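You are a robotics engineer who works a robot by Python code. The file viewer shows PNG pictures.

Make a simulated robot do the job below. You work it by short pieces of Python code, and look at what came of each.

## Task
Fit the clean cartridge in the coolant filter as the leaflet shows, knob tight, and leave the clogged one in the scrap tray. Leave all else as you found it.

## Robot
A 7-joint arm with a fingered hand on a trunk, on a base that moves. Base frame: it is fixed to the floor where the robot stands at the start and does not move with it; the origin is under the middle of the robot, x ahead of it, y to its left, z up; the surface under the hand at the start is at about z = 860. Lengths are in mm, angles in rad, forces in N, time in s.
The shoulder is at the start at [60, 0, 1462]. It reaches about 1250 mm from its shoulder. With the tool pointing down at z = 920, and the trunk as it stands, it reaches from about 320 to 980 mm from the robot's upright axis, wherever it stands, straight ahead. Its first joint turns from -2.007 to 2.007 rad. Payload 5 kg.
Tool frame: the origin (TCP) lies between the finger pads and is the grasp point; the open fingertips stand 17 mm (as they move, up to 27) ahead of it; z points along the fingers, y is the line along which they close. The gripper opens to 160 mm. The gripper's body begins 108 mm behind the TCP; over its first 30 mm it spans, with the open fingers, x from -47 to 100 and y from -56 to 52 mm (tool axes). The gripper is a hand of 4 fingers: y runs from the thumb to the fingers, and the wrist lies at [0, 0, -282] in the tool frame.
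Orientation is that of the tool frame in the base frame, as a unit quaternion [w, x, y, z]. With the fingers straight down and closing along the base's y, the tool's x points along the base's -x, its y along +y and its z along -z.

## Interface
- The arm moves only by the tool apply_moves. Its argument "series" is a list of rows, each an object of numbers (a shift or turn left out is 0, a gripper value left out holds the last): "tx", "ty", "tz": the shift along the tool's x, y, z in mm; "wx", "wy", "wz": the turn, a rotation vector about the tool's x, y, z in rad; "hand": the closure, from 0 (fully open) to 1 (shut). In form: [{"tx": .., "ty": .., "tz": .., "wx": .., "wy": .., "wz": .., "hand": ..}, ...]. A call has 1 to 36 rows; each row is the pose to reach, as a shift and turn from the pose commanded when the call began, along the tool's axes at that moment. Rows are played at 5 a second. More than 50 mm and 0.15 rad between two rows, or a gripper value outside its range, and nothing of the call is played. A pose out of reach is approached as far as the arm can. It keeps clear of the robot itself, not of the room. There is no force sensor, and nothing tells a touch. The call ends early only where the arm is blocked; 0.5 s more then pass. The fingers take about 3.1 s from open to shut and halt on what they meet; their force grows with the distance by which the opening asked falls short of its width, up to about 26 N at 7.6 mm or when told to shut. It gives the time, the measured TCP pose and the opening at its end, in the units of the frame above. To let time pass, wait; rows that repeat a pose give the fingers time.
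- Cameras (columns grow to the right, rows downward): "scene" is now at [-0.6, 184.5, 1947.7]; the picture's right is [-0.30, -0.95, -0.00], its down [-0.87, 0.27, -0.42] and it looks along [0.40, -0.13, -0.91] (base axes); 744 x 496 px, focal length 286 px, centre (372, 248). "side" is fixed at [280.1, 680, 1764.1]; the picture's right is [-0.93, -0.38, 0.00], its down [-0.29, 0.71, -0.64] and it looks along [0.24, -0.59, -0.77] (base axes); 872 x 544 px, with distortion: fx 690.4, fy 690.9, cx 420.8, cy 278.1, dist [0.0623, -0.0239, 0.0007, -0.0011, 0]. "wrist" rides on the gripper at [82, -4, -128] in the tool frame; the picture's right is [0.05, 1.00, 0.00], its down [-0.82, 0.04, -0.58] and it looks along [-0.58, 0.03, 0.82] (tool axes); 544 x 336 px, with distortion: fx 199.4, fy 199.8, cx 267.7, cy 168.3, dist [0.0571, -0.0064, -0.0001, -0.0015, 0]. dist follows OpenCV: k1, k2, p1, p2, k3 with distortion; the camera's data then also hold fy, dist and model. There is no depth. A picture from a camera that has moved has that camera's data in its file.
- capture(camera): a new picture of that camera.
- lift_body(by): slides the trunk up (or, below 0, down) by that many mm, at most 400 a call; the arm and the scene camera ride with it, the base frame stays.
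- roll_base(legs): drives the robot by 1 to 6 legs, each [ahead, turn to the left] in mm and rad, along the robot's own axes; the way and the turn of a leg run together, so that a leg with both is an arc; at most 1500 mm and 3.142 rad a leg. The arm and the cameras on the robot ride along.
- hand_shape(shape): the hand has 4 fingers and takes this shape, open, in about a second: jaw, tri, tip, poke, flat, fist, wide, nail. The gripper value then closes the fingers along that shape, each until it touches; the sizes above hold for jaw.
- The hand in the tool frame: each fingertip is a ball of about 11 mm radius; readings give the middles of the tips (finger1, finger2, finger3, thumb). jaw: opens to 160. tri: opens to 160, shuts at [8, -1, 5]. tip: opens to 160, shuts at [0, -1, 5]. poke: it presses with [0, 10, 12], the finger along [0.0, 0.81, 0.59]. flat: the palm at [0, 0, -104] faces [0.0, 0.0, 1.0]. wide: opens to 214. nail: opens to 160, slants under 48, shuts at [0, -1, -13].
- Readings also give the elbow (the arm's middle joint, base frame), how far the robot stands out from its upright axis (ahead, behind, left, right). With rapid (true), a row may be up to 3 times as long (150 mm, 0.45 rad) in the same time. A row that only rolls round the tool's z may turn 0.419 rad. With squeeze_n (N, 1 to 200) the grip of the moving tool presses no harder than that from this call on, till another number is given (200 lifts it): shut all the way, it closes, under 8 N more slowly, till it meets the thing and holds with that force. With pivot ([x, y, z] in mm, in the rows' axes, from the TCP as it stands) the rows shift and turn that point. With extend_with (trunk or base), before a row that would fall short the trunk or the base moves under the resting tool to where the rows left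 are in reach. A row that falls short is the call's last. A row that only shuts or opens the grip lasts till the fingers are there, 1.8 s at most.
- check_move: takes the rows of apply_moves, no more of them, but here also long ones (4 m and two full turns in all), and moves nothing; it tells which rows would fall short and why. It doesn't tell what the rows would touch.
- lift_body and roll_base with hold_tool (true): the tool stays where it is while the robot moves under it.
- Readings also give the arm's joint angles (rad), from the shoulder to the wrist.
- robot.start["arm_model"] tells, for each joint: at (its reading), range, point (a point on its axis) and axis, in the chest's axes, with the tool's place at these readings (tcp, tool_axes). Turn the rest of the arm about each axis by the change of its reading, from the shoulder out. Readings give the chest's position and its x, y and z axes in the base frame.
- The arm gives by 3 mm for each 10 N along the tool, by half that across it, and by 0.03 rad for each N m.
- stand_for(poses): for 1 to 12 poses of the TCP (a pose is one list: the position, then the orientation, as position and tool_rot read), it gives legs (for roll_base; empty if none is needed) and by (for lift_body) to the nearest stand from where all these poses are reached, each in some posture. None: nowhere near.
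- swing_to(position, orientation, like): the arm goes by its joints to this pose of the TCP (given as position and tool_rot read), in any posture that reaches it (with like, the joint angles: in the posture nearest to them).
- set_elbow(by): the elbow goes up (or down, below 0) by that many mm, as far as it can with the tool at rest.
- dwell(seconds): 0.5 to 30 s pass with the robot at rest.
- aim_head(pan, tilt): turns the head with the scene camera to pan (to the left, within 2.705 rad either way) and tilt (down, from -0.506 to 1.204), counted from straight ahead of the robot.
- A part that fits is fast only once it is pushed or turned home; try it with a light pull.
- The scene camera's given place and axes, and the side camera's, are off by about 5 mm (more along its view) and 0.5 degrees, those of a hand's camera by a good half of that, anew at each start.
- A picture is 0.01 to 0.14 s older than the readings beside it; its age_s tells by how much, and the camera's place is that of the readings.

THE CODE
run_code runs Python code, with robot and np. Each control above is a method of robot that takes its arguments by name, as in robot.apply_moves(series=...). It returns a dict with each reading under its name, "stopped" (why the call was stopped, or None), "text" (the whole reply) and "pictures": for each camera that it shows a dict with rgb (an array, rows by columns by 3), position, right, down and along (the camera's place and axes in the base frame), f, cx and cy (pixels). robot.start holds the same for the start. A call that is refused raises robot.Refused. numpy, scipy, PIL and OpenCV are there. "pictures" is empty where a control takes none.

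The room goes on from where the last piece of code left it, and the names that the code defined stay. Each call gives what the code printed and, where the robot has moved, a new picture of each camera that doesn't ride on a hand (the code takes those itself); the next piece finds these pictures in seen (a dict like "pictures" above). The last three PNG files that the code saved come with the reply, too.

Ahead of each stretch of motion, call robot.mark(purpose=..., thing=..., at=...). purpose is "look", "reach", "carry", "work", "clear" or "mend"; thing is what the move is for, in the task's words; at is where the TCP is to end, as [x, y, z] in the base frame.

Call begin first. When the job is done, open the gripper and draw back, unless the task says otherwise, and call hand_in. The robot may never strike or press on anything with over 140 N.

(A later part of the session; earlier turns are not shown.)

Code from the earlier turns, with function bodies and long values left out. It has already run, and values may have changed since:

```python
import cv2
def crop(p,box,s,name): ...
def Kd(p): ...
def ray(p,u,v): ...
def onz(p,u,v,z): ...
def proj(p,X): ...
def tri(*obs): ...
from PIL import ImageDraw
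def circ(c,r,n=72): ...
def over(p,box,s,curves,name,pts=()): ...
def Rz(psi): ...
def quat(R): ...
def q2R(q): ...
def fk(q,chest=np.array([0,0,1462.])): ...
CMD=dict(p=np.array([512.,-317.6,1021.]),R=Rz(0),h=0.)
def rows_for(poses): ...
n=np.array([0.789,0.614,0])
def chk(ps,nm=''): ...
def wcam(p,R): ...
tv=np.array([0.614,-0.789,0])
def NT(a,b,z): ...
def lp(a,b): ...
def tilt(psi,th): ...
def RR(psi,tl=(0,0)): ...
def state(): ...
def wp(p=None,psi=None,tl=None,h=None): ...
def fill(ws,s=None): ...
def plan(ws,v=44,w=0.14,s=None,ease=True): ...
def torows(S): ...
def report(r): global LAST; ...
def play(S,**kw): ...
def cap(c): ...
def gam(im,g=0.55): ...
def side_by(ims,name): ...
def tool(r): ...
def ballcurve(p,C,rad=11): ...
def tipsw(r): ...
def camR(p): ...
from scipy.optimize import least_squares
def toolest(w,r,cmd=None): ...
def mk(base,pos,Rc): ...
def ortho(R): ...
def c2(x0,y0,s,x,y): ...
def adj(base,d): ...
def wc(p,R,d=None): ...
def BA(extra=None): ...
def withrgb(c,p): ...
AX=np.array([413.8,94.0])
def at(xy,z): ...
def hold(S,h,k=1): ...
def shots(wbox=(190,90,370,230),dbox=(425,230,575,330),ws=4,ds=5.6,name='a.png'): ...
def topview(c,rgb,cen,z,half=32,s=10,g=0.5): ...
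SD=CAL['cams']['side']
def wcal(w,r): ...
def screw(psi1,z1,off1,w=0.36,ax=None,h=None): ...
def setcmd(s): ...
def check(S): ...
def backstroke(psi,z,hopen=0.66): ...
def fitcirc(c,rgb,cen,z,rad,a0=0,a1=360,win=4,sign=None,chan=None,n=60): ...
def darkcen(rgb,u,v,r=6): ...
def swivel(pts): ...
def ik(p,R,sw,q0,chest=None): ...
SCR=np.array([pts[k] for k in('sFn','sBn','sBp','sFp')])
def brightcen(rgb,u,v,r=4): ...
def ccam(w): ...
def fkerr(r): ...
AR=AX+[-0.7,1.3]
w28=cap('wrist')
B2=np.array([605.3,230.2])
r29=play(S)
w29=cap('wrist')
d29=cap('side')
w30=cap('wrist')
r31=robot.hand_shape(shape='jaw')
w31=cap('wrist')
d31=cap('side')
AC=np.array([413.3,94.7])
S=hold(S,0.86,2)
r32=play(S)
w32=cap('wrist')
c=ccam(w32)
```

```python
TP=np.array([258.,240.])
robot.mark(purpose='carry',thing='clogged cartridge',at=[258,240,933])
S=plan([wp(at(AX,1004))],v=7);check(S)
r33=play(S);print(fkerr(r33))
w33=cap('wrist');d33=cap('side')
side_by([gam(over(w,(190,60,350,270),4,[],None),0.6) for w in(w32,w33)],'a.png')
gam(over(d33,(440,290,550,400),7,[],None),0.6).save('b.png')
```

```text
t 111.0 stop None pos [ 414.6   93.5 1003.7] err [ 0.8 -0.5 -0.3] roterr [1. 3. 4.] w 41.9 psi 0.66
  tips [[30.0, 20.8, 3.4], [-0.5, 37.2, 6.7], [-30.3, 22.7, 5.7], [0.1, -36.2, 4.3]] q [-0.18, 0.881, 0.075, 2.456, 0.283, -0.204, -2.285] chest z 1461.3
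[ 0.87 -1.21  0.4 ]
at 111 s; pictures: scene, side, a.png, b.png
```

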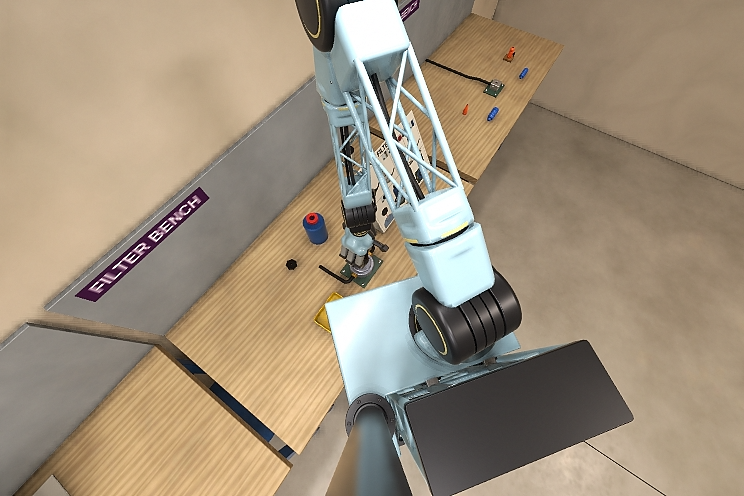

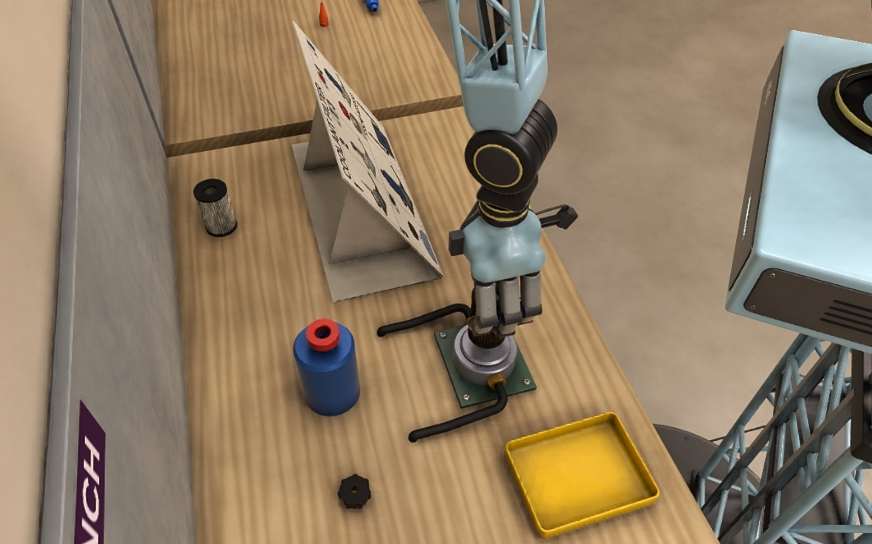

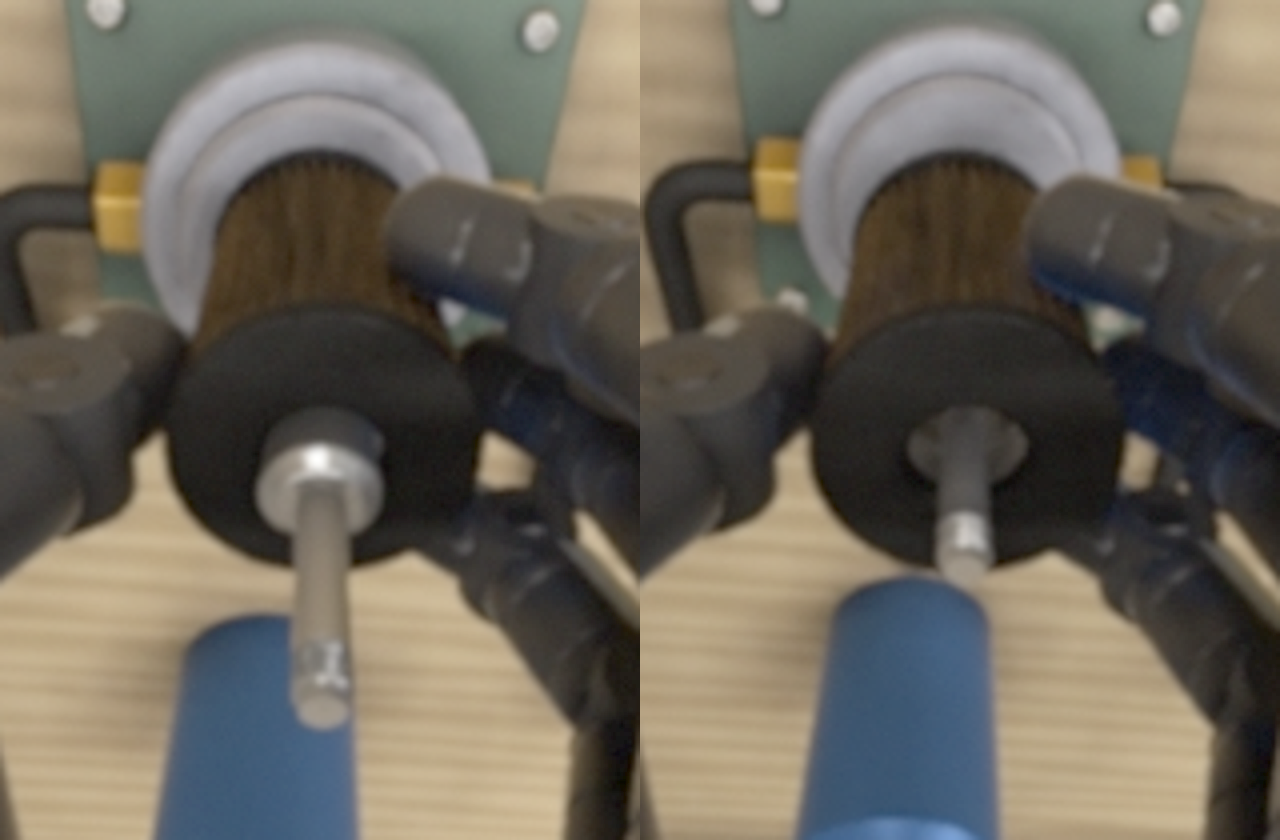

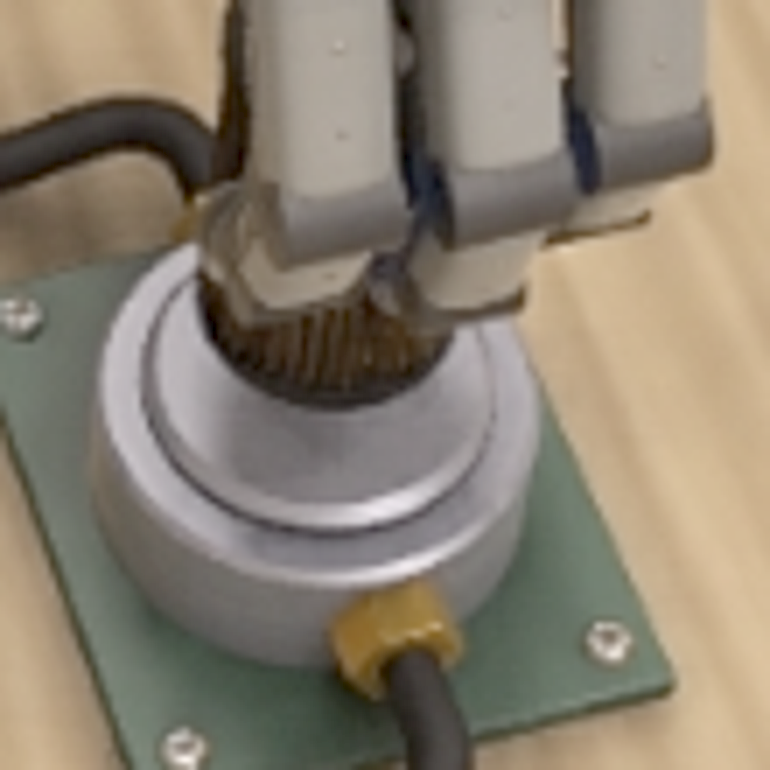

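```python
S=plan([wp(at(AX,1128))],v=24);check(S)
r34=play(S);w34=cap('wrist');d34=cap('side');s34=cap('scene');print(fkerr(r34))
S=plan([wp(at(AX+[0,4],1138)),wp([398,165,1136],0.7),wp([330,238,1050],0.8),wp([274,244,990],0.85),wp(at(TP,952),0.85),wp(at(TP,939)),wp(at(TP,932))],v=[20,40,42,40,28,10,4]);check(S)
r35=play(S);w35=cap('wrist');d35=cap('side');print(fkerr(r35))
side_by([gam(over(w,(190,60,350,270),4,[],None),0.6) for w in(w34,w35)],'a.png')
side_by([gam(over(d34,(440,230,560,400),5,[],None),0.6),gam(over(d35,(490,370,680,544),5,[],None),0.6)],'b.png')
```

```text
t 112.8 stop None pos [ 414.    92.8 1127.1] err [ 0.2 -1.2 -0.9] roterr [0. 0. 4.] w 42.3 psi 0.66
  tips [[30.0, 20.8, 3.4], [-0.7, 37.6, 7.4], [-30.3, 22.7, 5.7], [0.0, -35.0, 4.7]] q [-0.283, 0.541, -0.03, 2.539, 0.264, 0.063, -2.239] chest z 1461.2
[ 0.19 -1.55  0.01]
t 116.0 stop None pos [256.9 237.4 932.8] err [-1.1 -2.6  0.8] roterr [3. 3. 6.] w 42.1 psi 0.85
  tips [[30.1, 20.0, 4.1], [-0.5, 36.8, 6.7], [-30.3, 22.7, 5.7], [0.0, -35.0, 4.7]] q [-0.634, 1.122, 0.208, 2.477, 0.403, -0.482, -2.063] chest z 1463.8
[-1.56 -0.47  2.35]
at 116 s; pictures: scene, side, a.png, b.png
```

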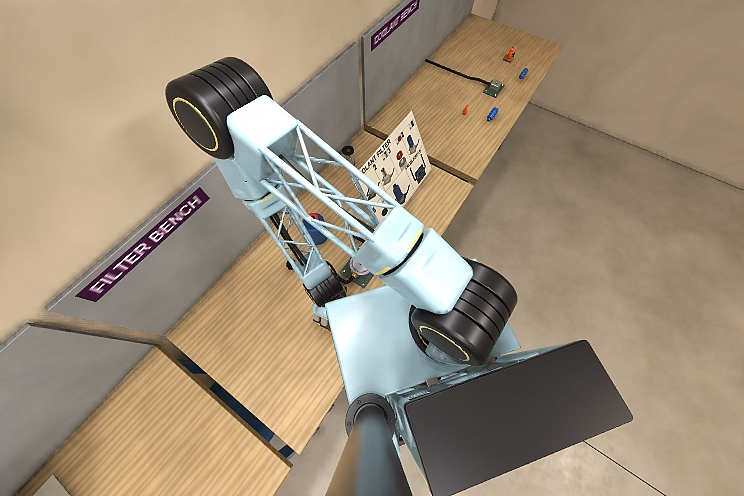

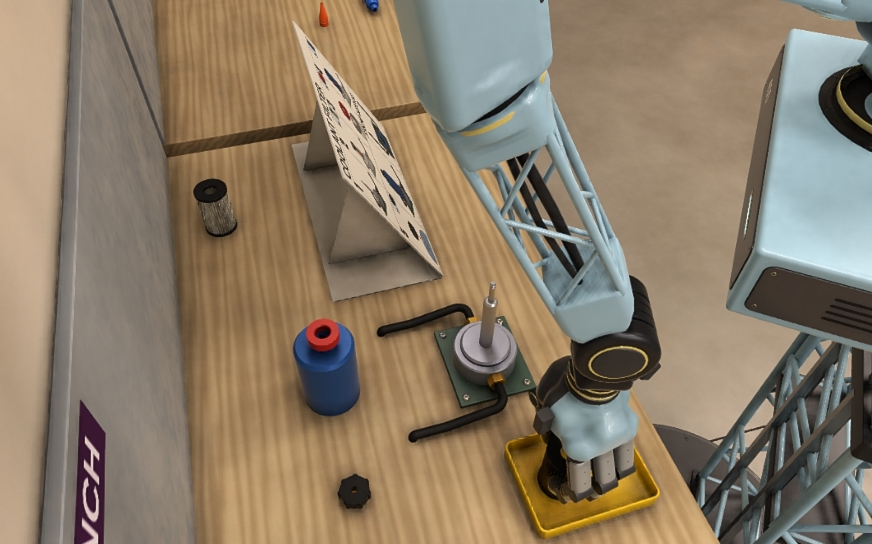

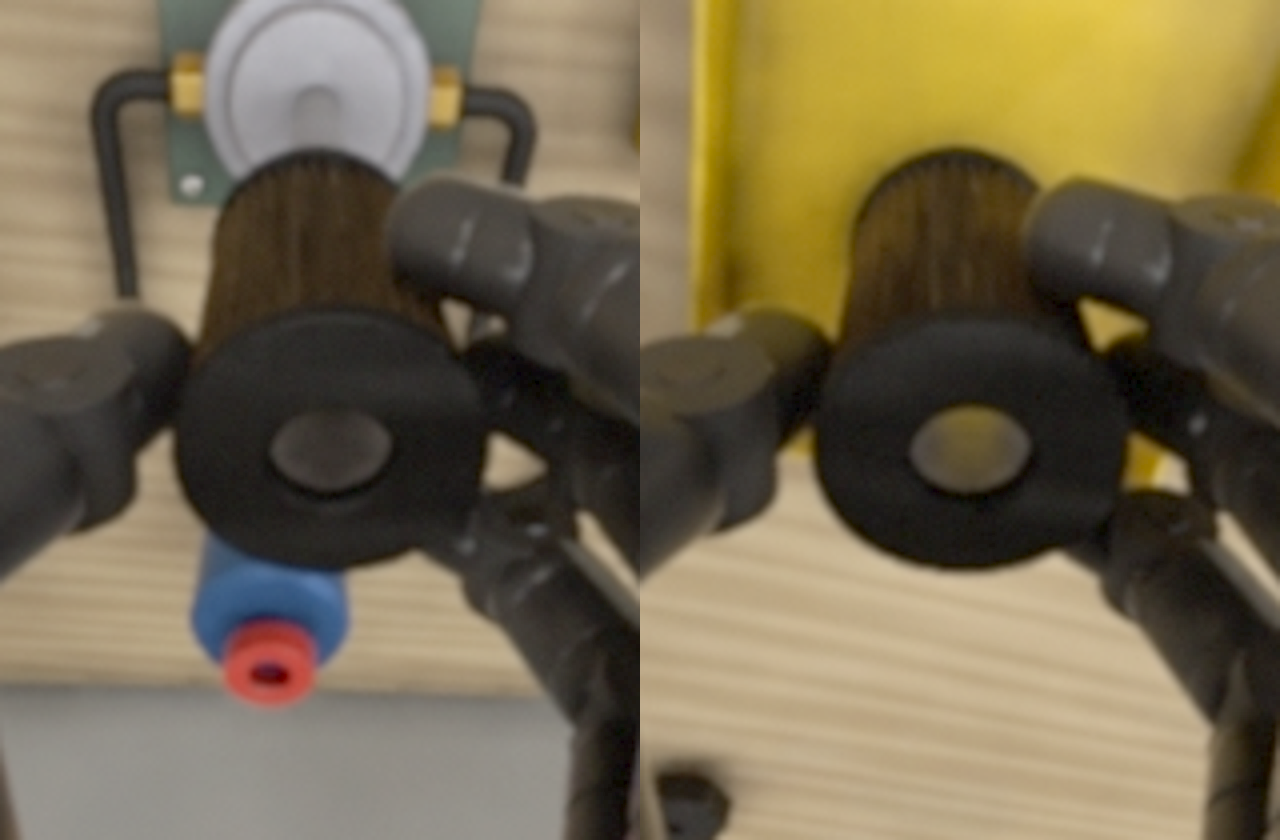

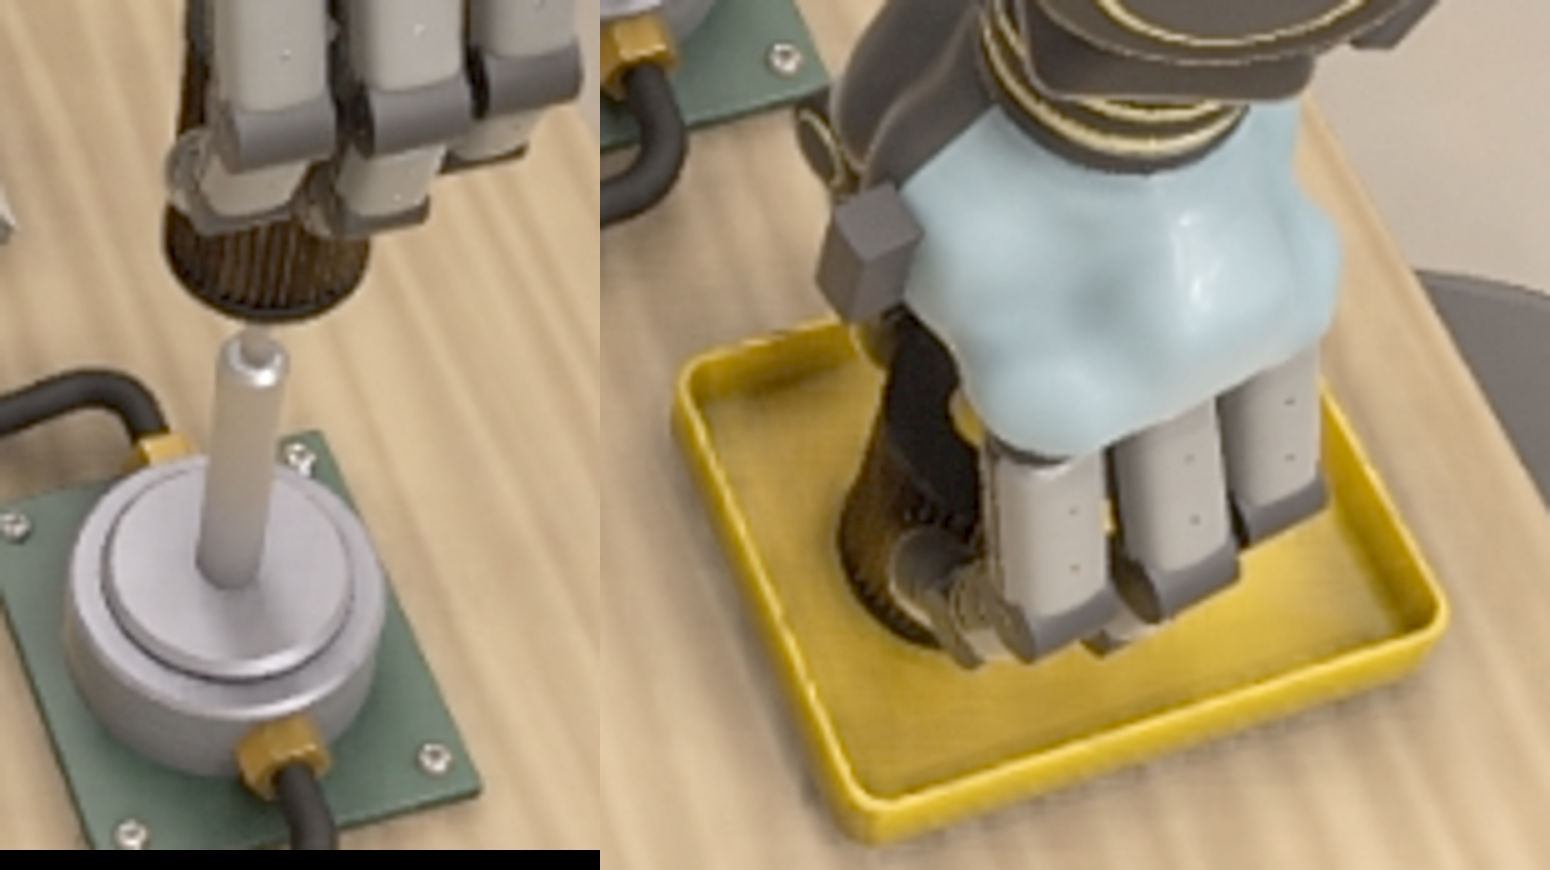

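```python
CP=onz(SD,*c2(180,170,10,301,202),949.5)[:2];print(CP,CP@n[:2],CP@tv[:2])
for uv in[(167,157),(178,300),(195,543)]:
    X=onz(SD,*uv,860);print('partition foot',X@n,X@tv)
robot.mark(purpose='clear',thing='clogged cartridge',at=[258,240,990])
S=plan([wp(at(TP,931),h=0.78)]);S=hold(S,0.5,1);r36=play(S)
w36=cap('wrist')
S=plan([wp(at(TP+[3,1],975),h=0.48),wp([310,255,1022],0.8,h=0.45),wp([450,262,1072],0.72),wp([620,232,1088],0.66),wp([790,150,1072]),wp([895,55,1035]),wp(at(CP,1000),h=0.42)],v=[26,40,48,48,48,48,40]);check(S)
robot.mark(purpose='reach',thing='clean cartridge',at=[float(CP[0]),float(CP[1]),930])
r37=play(S);print(fkerr(r37),r37['elbow'])
w37=cap('wrist');d37=cap('side')
c=ccam(w37)
side_by([gam(over(w36,(190,60,350,270),3.5,[],None),0.6),gam(over(c,(215,60,325,160),8,[circ([*CP,949.5],27),circ([*CP,949.5],10.5),circ([*CP,860],27)],None),0.55)],'a.png')
```

```text
[946.55   1.07] 747.4867211122776 580.3403864482948
partition foot 831.9070996491978 801.17677559266
partition foot 831.1838320988579 427.89235304877536
partition foot 829.1927460090645 17.97295972358758
t 117.9 stop None pos [256.7 238.3 930.3] err [-1.3 -1.7 -0.7] roterr [1. 3. 6.] w 80.3 psi 0.85
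  tips [[29.8, 49.7, 5.5], [1.0, 52.4, 6.6], [-29.8, 49.8, 5.4], [0.2, -52.6, 3.4]] q [-0.634, 1.127, 0.206, 2.477, 0.401, -0.487, -2.061] chest z 1463.7
t 122.5 stop None pos [946.6   2.5 999.3] err [ 0.05  1.43 -0.7 ] roterr [-1.  2.  6.] w 91.3 psi 0.66
  tips [[29.8, 56.0, 6.5], [0.6, 55.4, 6.4], [-29.7, 56.9, 6.0], [-0.1, -59.0, 3.4]] q [-0.101, 1.36, -0.239, 0.883, 0.291, 0.927, -2.363] chest z 1461.1
[-0.11  0.55 -1.04] [554.9, 41.4, 1525.7]
at 123 s; pictures: scene, side, a.png
```

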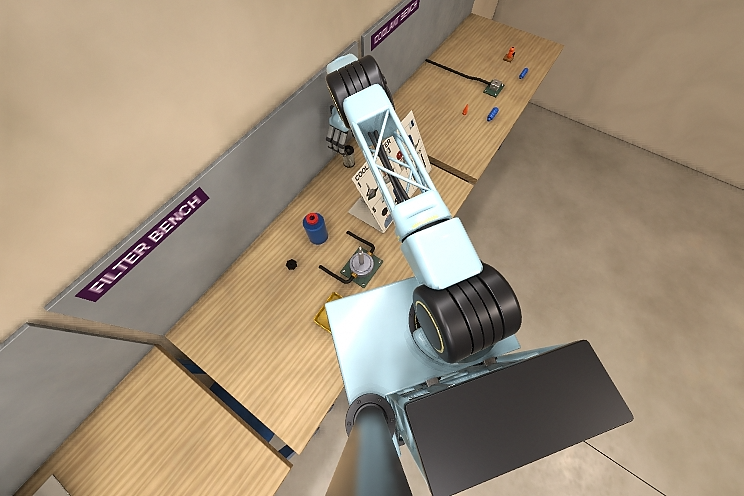

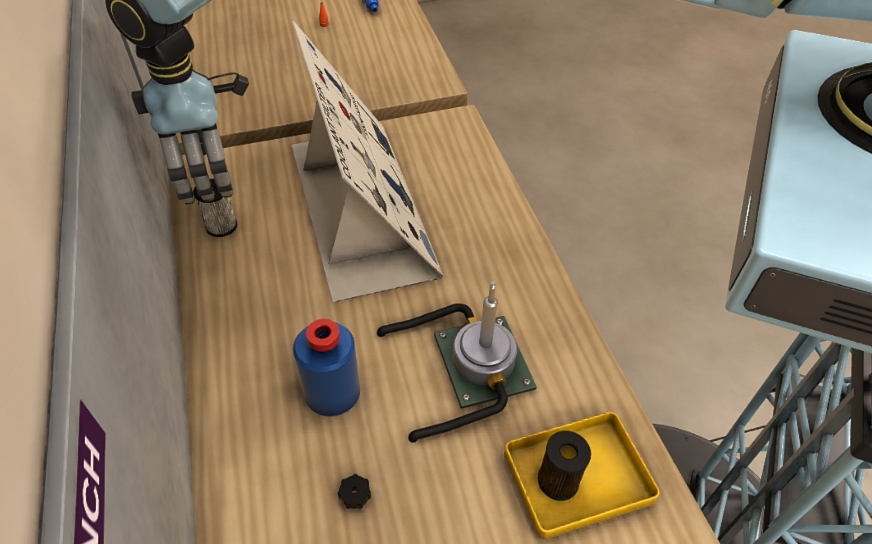

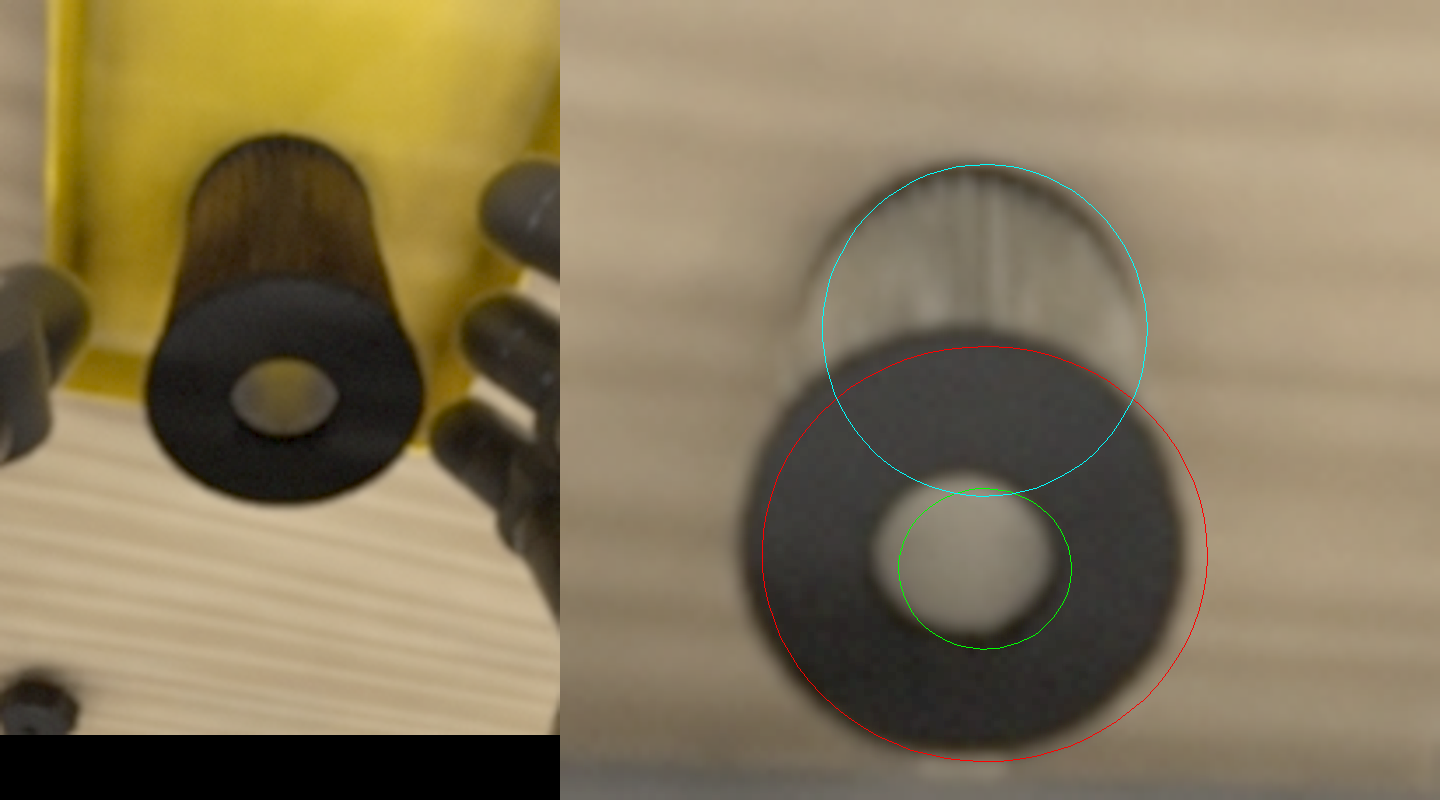

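```python
CP=onz(c,264.75,128.5,947)[:2];print(CP)
ty=Rz(0.66)[:2,1]
CG=CP-0.7*ty
S=plan([wp(at(CG,965),h=0.47),wp(at(CG,927.5),h=0.52)],v=[24,18]);check(S)
r38=play(S);w38=cap('wrist');print(fkerr(r38))
S=hold([],0.86,2);r39=play(S);w39=cap('wrist');print(fkerr(r39))
side_by([gam(over(w,(190,80,350,220),3.5,[],None),0.6) for w in(w32,w38,w39)],'a.png')
```

```text
[947.32  -1.98]
t 124.0 stop None pos [948.6  -2.9 928.1] err [ 0.85 -0.36  0.6 ] roterr [-2. -1.  2.] w 76.3 psi 0.66
  tips [[30.0, 48.8, 5.8], [-0.2, 50.3, 6.9], [-30.2, 48.3, 6.7], [-0.3, -50.2, 4.1]] q [-0.086, 1.48, -0.236, 0.775, 0.297, 0.911, -2.354] chest z 1454.6
[ 1.21 -0.21 -0.73]
t 125.5 stop None pos [949.  -3. 928.] err [ 1.25 -0.46  0.5 ] roterr [-2. -1.  2.] w 42.4 psi 0.66
  tips [[30.2, 20.4, 2.8], [0.1, 39.9, 6.8], [-29.4, 26.4, 5.2], [0.3, -31.6, 2.3]] q [-0.086, 1.482, -0.236, 0.773, 0.297, 0.911, -2.356] chest z 1454.6
[ 1.21 -0.16 -1.75]
at 125 s; pictures: scene, side, a.png
```

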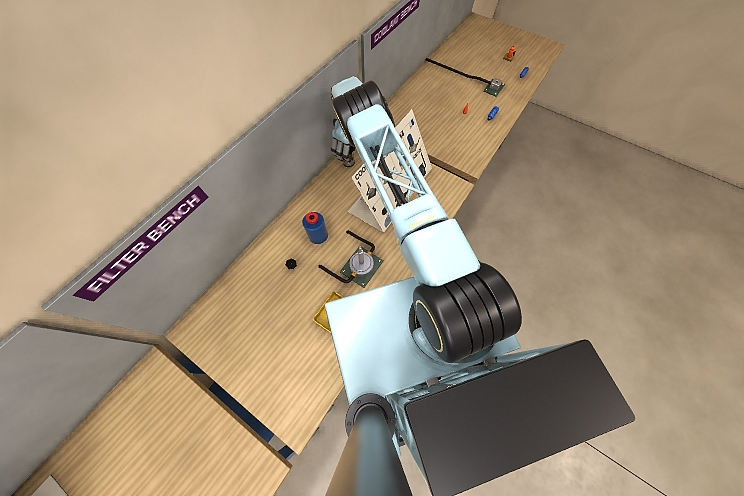

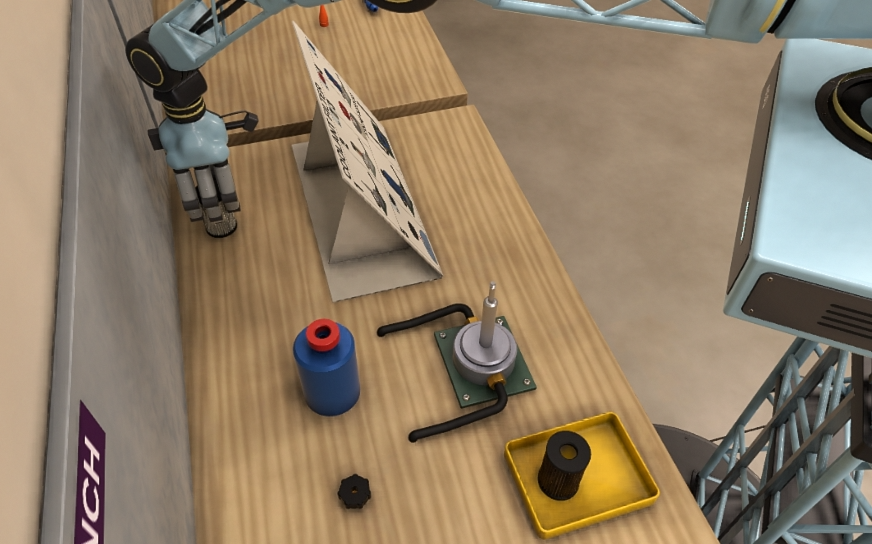

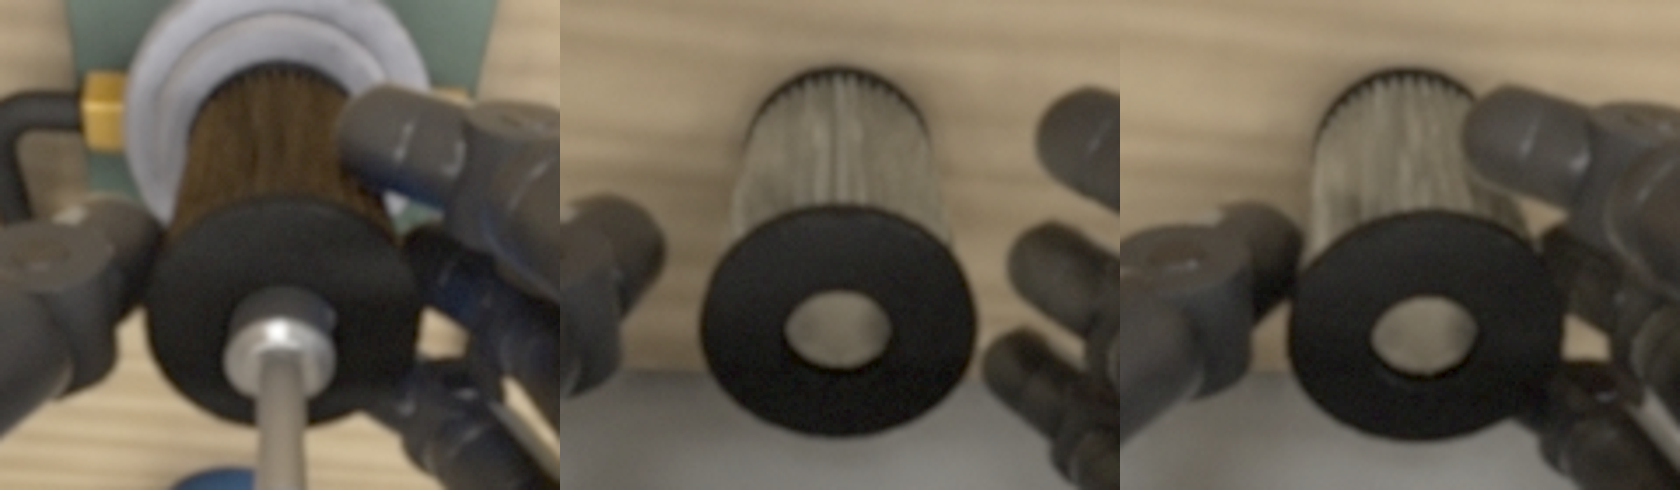

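```python
robot.mark(purpose='carry',thing='clean cartridge',at=[413.8,94,980])
S=plan([wp(at(CG,960)),wp([925,20,1020]),wp([790,148,1105]),wp([620,195,1140]),wp([470,128,1142]),wp(at(AX,1130))],v=[24,40,48,48,46,30]);check(S)
r40=play(S);w40=cap('wrist');d40=cap('side');s40=cap('scene');print(fkerr(r40))
side_by([gam(over(w,(190,40,350,220),4.5,[],None),0.6) for w in(w34,w40)],'a.png')
side_by([gam(over(d,(450,240,540,360),7,[],None),0.6) for d in(d34,d40)],'b.png')
```

```text
t 129.7 stop None pos [ 414.7   92.2 1131.4] err [ 0.9 -1.8  1.4] roterr [-1. -3.  4.] w 41.7 psi 0.66
  tips [[30.6, 20.8, 4.4], [0.1, 39.9, 6.8], [-29.4, 26.4, 5.2], [0.3, -31.6, 2.3]] q [-0.311, 0.518, -0.056, 2.541, 0.318, 0.084, -2.29] chest z 1454.8
[ 1.87 -0.78  0.06]
at 130 s; pictures: scene, side, a.png, b.png
```

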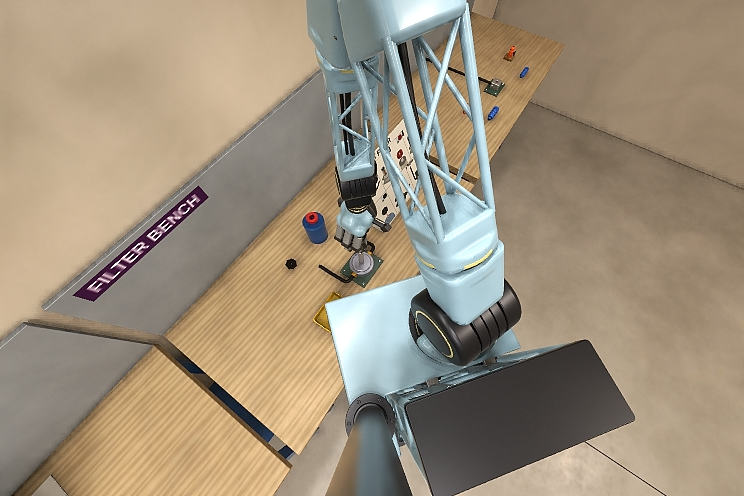

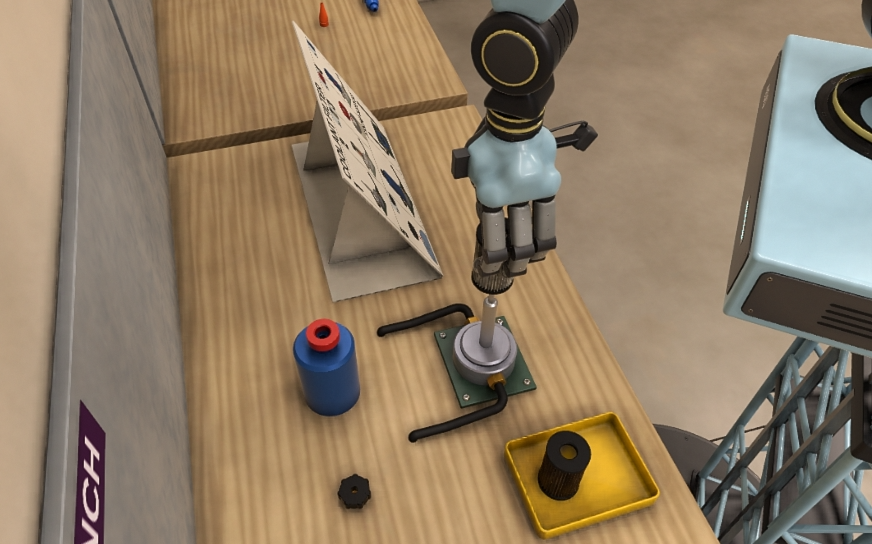

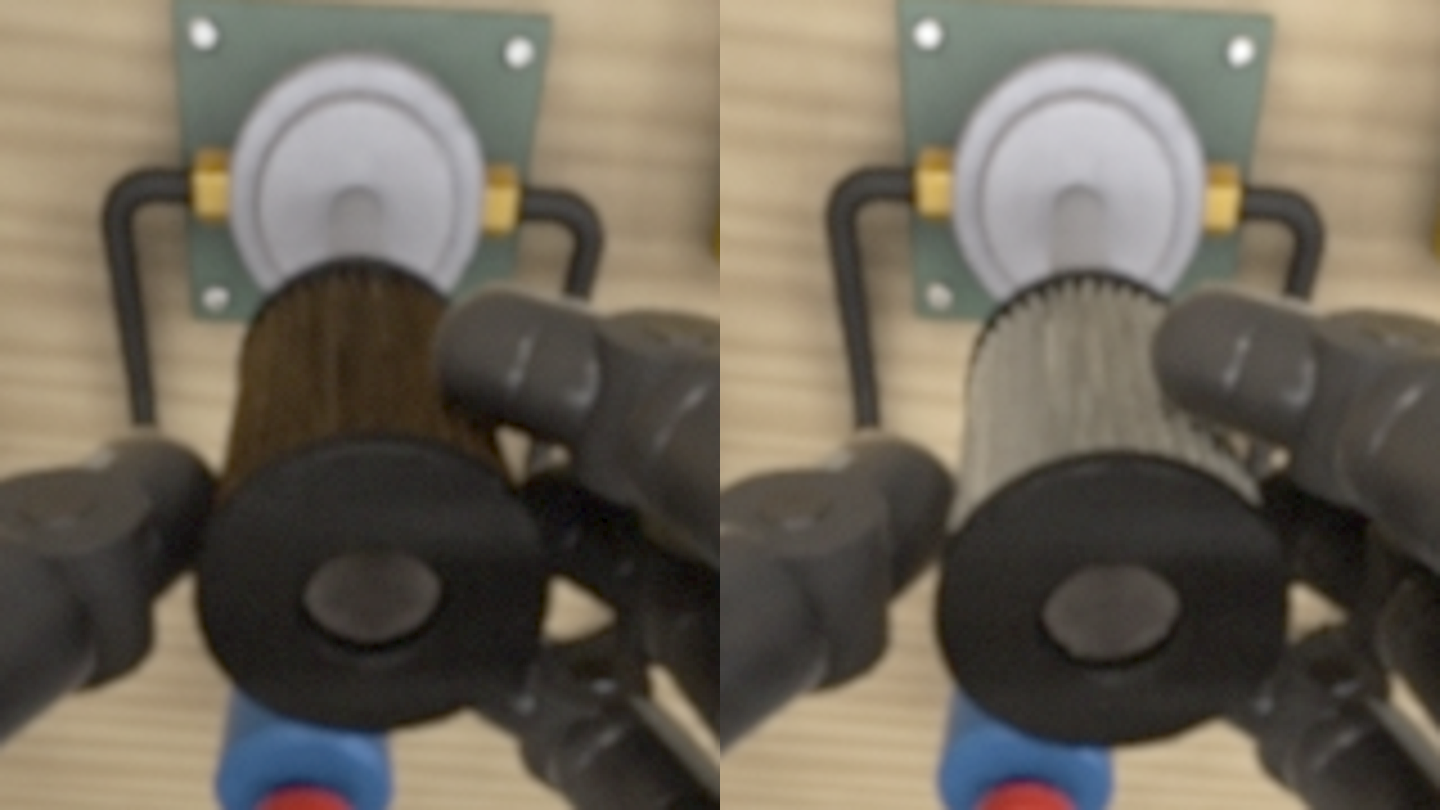

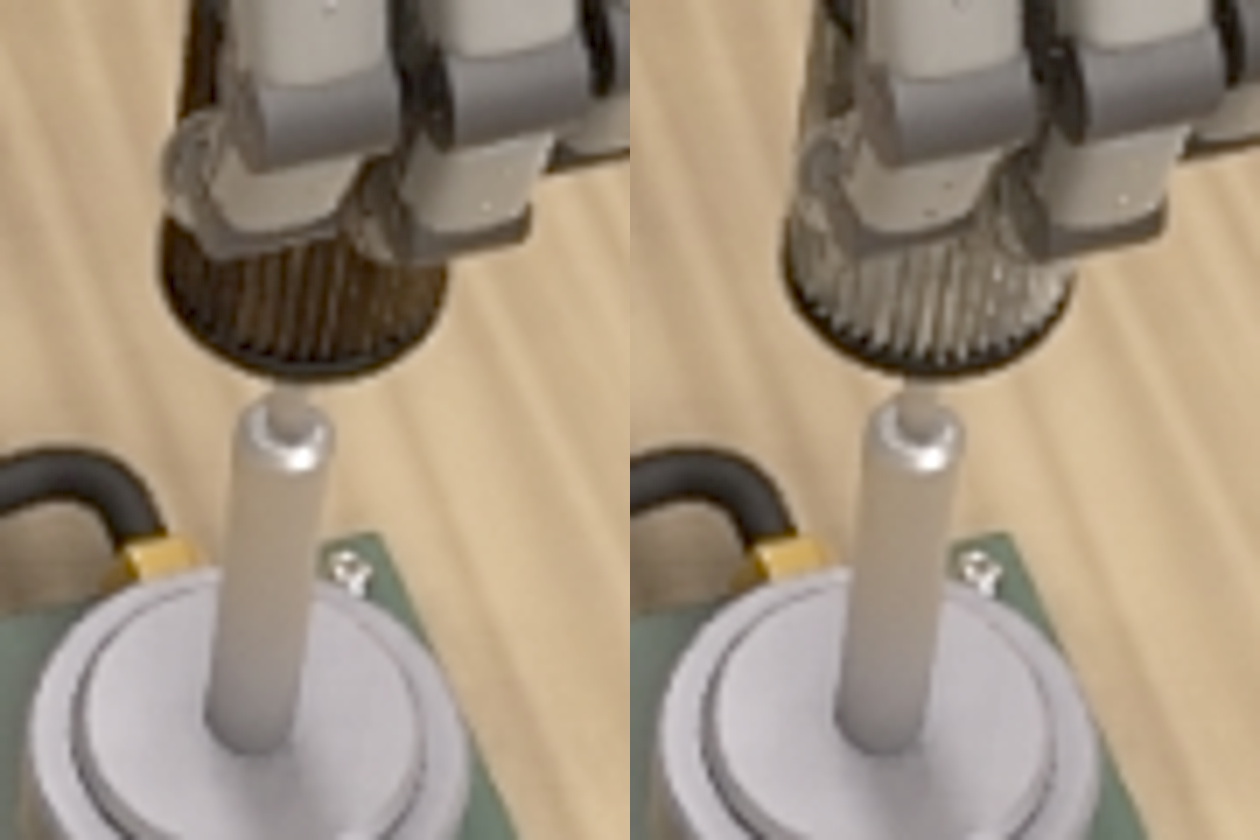

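```python
TC=wc(np.zeros(3),np.eye(3))   # wrist camera in the tool frame
def frame(ax_):
    z=np.array([ax_[0],ax_[1],1.]);z/=np.linalg.norm(z);x=np.array([1.,0,0]);x-=z*(x@z);x/=np.linalg.norm(x);return np.stack([x,np.cross(z,x),z],1)
def cpt(c0,F,d,r,a): return c0+F[:,2]*d+np.outer(r*np.cos(a),F[:,0])+np.outer(r*np.sin(a),F[:,1])
def edges(cam,img,c0,F,d,r,angs,sign,win=3.5):
    out=[]
    for a in np.radians(angs):
        rr=np.linspace(r-win,r+win,41);m=proj(cam,cpt(c0,F,d,rr,np.full(41,a))).astype(np.float32)
        v=cv2.remap(img,m[None,:,0],m[None,:,1],cv2.INTER_CUBIC)[0];g=np.gradient(np.convolve(np.pad(v,2,'edge'),np.ones(5)/5,'valid'))*sign
        k=g.argmax()
        if 2<k<38 and g[k]>0.4:
            ww=np.clip(g-0.6*g[k],0,None);ww[np.abs(np.arange(41)-k)>8]=0;out.append((m*ww[:,None]).sum(0)/ww.sum())
    return np.array(out)
def radres(cam,uv,c0,F,d,r):
    o=[]
    for u,v in uv:
        p,dr=ray(cam,u,v);cc=c0+F[:,2]*d;t=((cc-p)@F[:,2])/(dr@F[:,2]);o.append(np.linalg.norm(p+t*dr-cc)-r)
    return np.array(o)
def fitcyl(w,x0,specs,free,cam=None,img=None,draw=None,it=3):
    cam=cam or TC;img=w['rgb'].astype(np.float32).mean(2) if img is None else img
    x=np.array(x0,float)  # cx,cy,cz,a,b,R,L
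    for _ in range(it):
        F=frame(x[3:5]);E=[edges(cam,img,x[:3],F,fd*x[6],x[5]+dr,angs,sg) for fd,dr,angs,sg in specs]
        def f(y):
            z=x.copy();z[free]=y;F=frame(z[3:5])
            return np.concatenate([radres(cam,e,z[:3],F,s[0]*z[6],z[5]+s[1]) for e,s in zip(E,specs) if len(e)])
        s=least_squares(f,x[free],loss='soft_l1',f_scale=0.3);x[free]=s.x
    F=frame(x[3:5]);a=np.linspace(0,2*np.pi,73)
    im=over(withrgb(cam,w),draw or (200,85,340,215),5,[cpt(x[:3],F,s_[0]*x[6],np.full(73,x[5]+s_[1]),a) for s_ in specs],None)
    d=ImageDraw.Draw(im);b=np.array((draw or (200,85))[:2])
    for e in E:
        for q in e:q=(q+0.5-b)*5;d.ellipse([q[0]-1,q[1]-1,q[0]+1,q[1]+1],fill='white')
    print('top',x[:3],'tilt',np.round(x[3:5]*1000),'R,L',x[5:],'bottom',x[:3]+F[:,2]*x[6],'rms',np.sqrt(np.mean(s.fun**2)).round(2))
    return x,gam(im,0.7)
sp_open=[(0,0,np.arange(0,360,6),1),(1,0,np.arange(-65,66,4),1)]
x38,i1=fitcyl(w38,[0,0,-20,0,0,27,87],sp_open,[0,1,2,6])
x38b,i1=fitcyl(w38,x38,sp_open,[0,1,2,3,4])
sp=[(0,0,np.r_[-45:50:5,130:265:5],1),(1,0,np.arange(-65,41,3),1)]
x40,i2=fitcyl(w40,[-1,4,-20,0,-0.03,27,x38[6]],sp,[0,1,2,3,4])
side_by([i1,i2],'a.png')
print(CMD['R'].T@(at(AX,1049)-CMD['p']))
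c=ccam(w40)
for X in SCR:
    q=proj(c,X)[0];print(q,brightcen(w40['rgb'],*q,r=3)-q)
```

```text
top [  2.74   1.   -24.38] tilt [0. 0.] R,L [27.   78.86] bottom [ 2.74  1.   54.48] rms 0.43
top [  3.24   0.88 -24.71] tilt [-7.  3.] R,L [27.   78.86] bottom [ 2.68  1.15 54.14] rms 0.4
top [  3.12   5.86 -25.9 ] tilt [ -8. -33.] R,L [27.   78.86] bottom [ 2.47  3.28 52.91] rms 0.25
[ 0.  0. 81.]
[303.37  51.24] [ 1.67 -0.27]
[295.86 108.62] [-2.58 -2.59]
[236.79 106.12] [ 1.37 -0.95]
[233.73  47.63] [ 1.91 -0.53]
at 130 s; pictures: a.png
```

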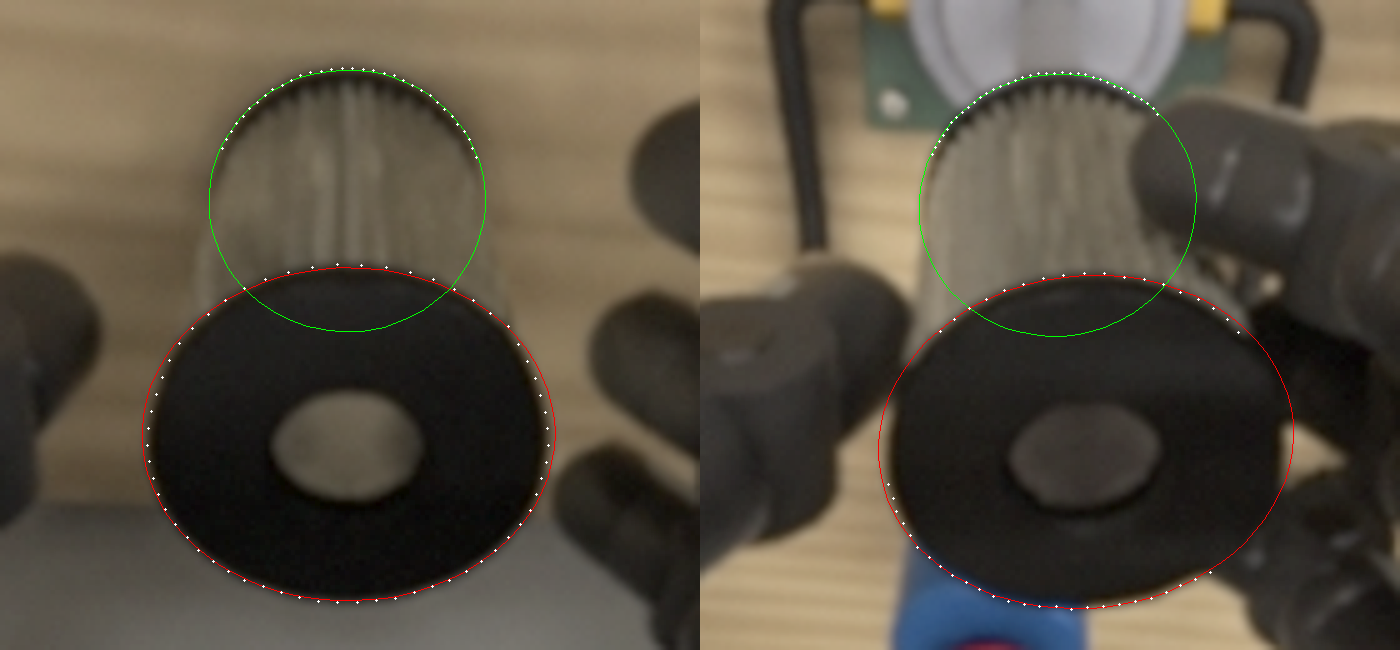

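```python
t_=3.2/87
spo=[(0,0,np.r_[95:266:5],1),(t_,0,np.r_[-60:61:5],1),(1,0,np.arange(-65,66,4),1)]
x38,i1=fitcyl(w38,[0,0,-20,0,0,27,87],spo,[0,1,2,3,4])
spg=[(0,0,np.r_[130:266:5],1),(t_,0,np.r_[-45:50:5],1),(1,0,np.arange(-65,41,3),1)]
x40,i2=fitcyl(w40,[-1,4,-20,0,-0.03,27,87],spg,[0,1,2,3,4])
spo2=[(0,0,np.r_[130:266:5],1),(1,0,np.arange(-65,31,3),1)]
x32,i3=fitcyl(w32,[0,1,-20,0,0,27,87],spo2,[0,1,2,4])
x34,i3=fitcyl(w34,[0,1,-20,0,0,27,87],spo2,[0,1,2,4])
side_by([i1,i2],'a.png')
```

```text
top [  0.93   1.01 -22.65] tilt [-10.   4.] R,L [27. 87.] bottom [ 0.06  1.38 64.35] rms 0.14
top [  0.27   6.1  -23.26] tilt [ -9. -32.] R,L [27. 87.] bottom [-0.51  3.29 63.7 ] rms 0.16
top [  1.24   1.96 -21.02] tilt [ 0. -3.] R,L [27. 87.] bottom [ 1.24  1.68 65.98] rms 0.15
top [  1.3    3.21 -21.23] tilt [  0. -24.] R,L [27. 87.] bottom [ 1.3   1.11 65.75] rms 0.21
at 130 s; pictures: a.png
```

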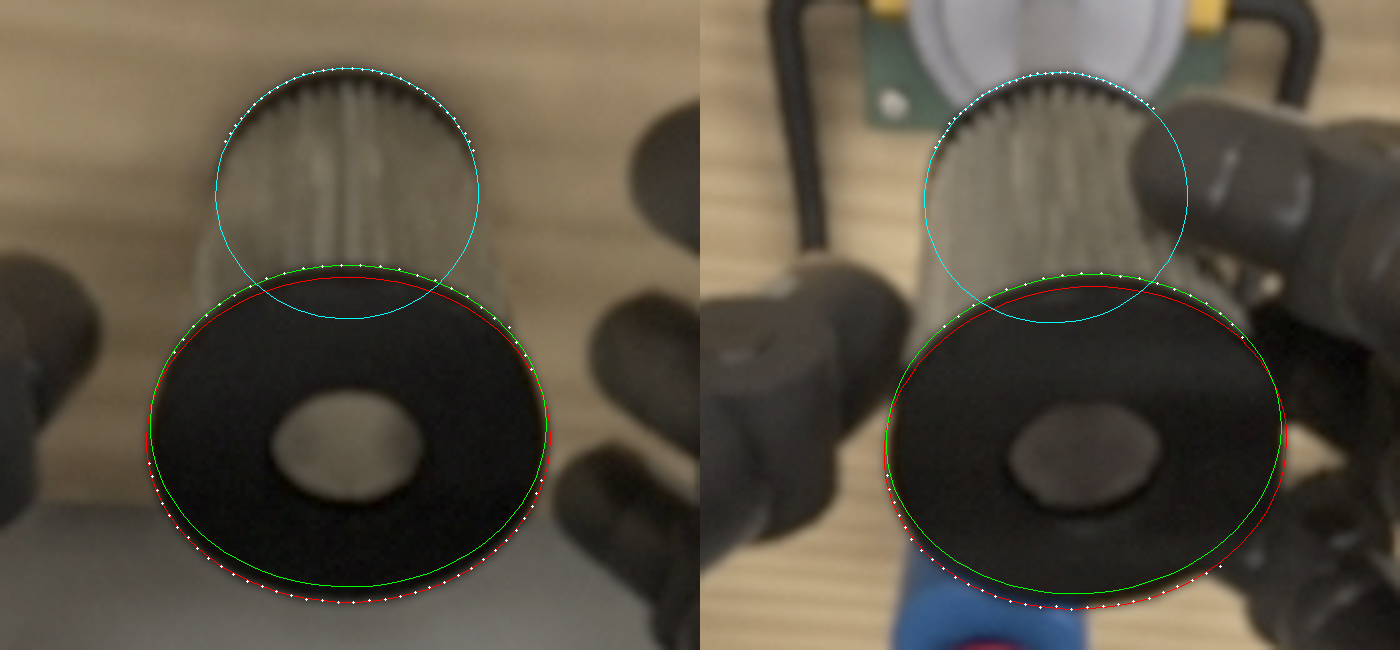

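```python
R0=Rz(0.66);cb=np.array([-0.4,3.3,64.])
tl=(R0[:,0]*-0.033)[:2];Rn=RR(0.66,tl);print(Rn@np.array([0,-0.033,1]))
axt=at(AX,0)+R0@np.array([0.8,1.8,0])
def cpose(zb): return at(axt,zb)-Rn@cb
print(cpose(1050),cpose(912))
S=plan([wp(cpose(1052),tl=tl),wp(cpose(1016)),wp(cpose(996))],v=[10,14,4],w=0.02);check(S)
r41=play(S);w41=cap('wrist');d41=cap('side');print(fkerr(r41))
x41,i2=fitcyl(w41,x40,spg,[0,1,2,3,4])
side_by([i2,gam(over(d41,(450,270,540,370),7,[],None),0.6)],'a.png')
```

```text
[-0.  0. -1.]
[ 415.07   90.41 1113.86] [415.07  90.41 975.86]
t 132.2 stop None pos [ 416.1   88.6 1060.6] err [ 1.03 -1.81  0.74] roterr [-5. -2.  4.] w 41.6 psi 0.66
  tips [[30.6, 20.8, 4.4], [0.1, 39.9, 6.8], [-29.4, 26.4, 5.2], [0.3, -31.6, 2.3]] q [-0.161, 0.717, 0.066, 2.499, 0.281, -0.065, -2.304] chest z 1454.8
[ 1.49 -2.15 -0.93]
top [  0.42   6.01 -23.37] tilt [-11. -31.] R,L [27. 87.] bottom [-0.55  3.27 63.58] rms 0.17
at 132 s; pictures: scene, side, a.png
```

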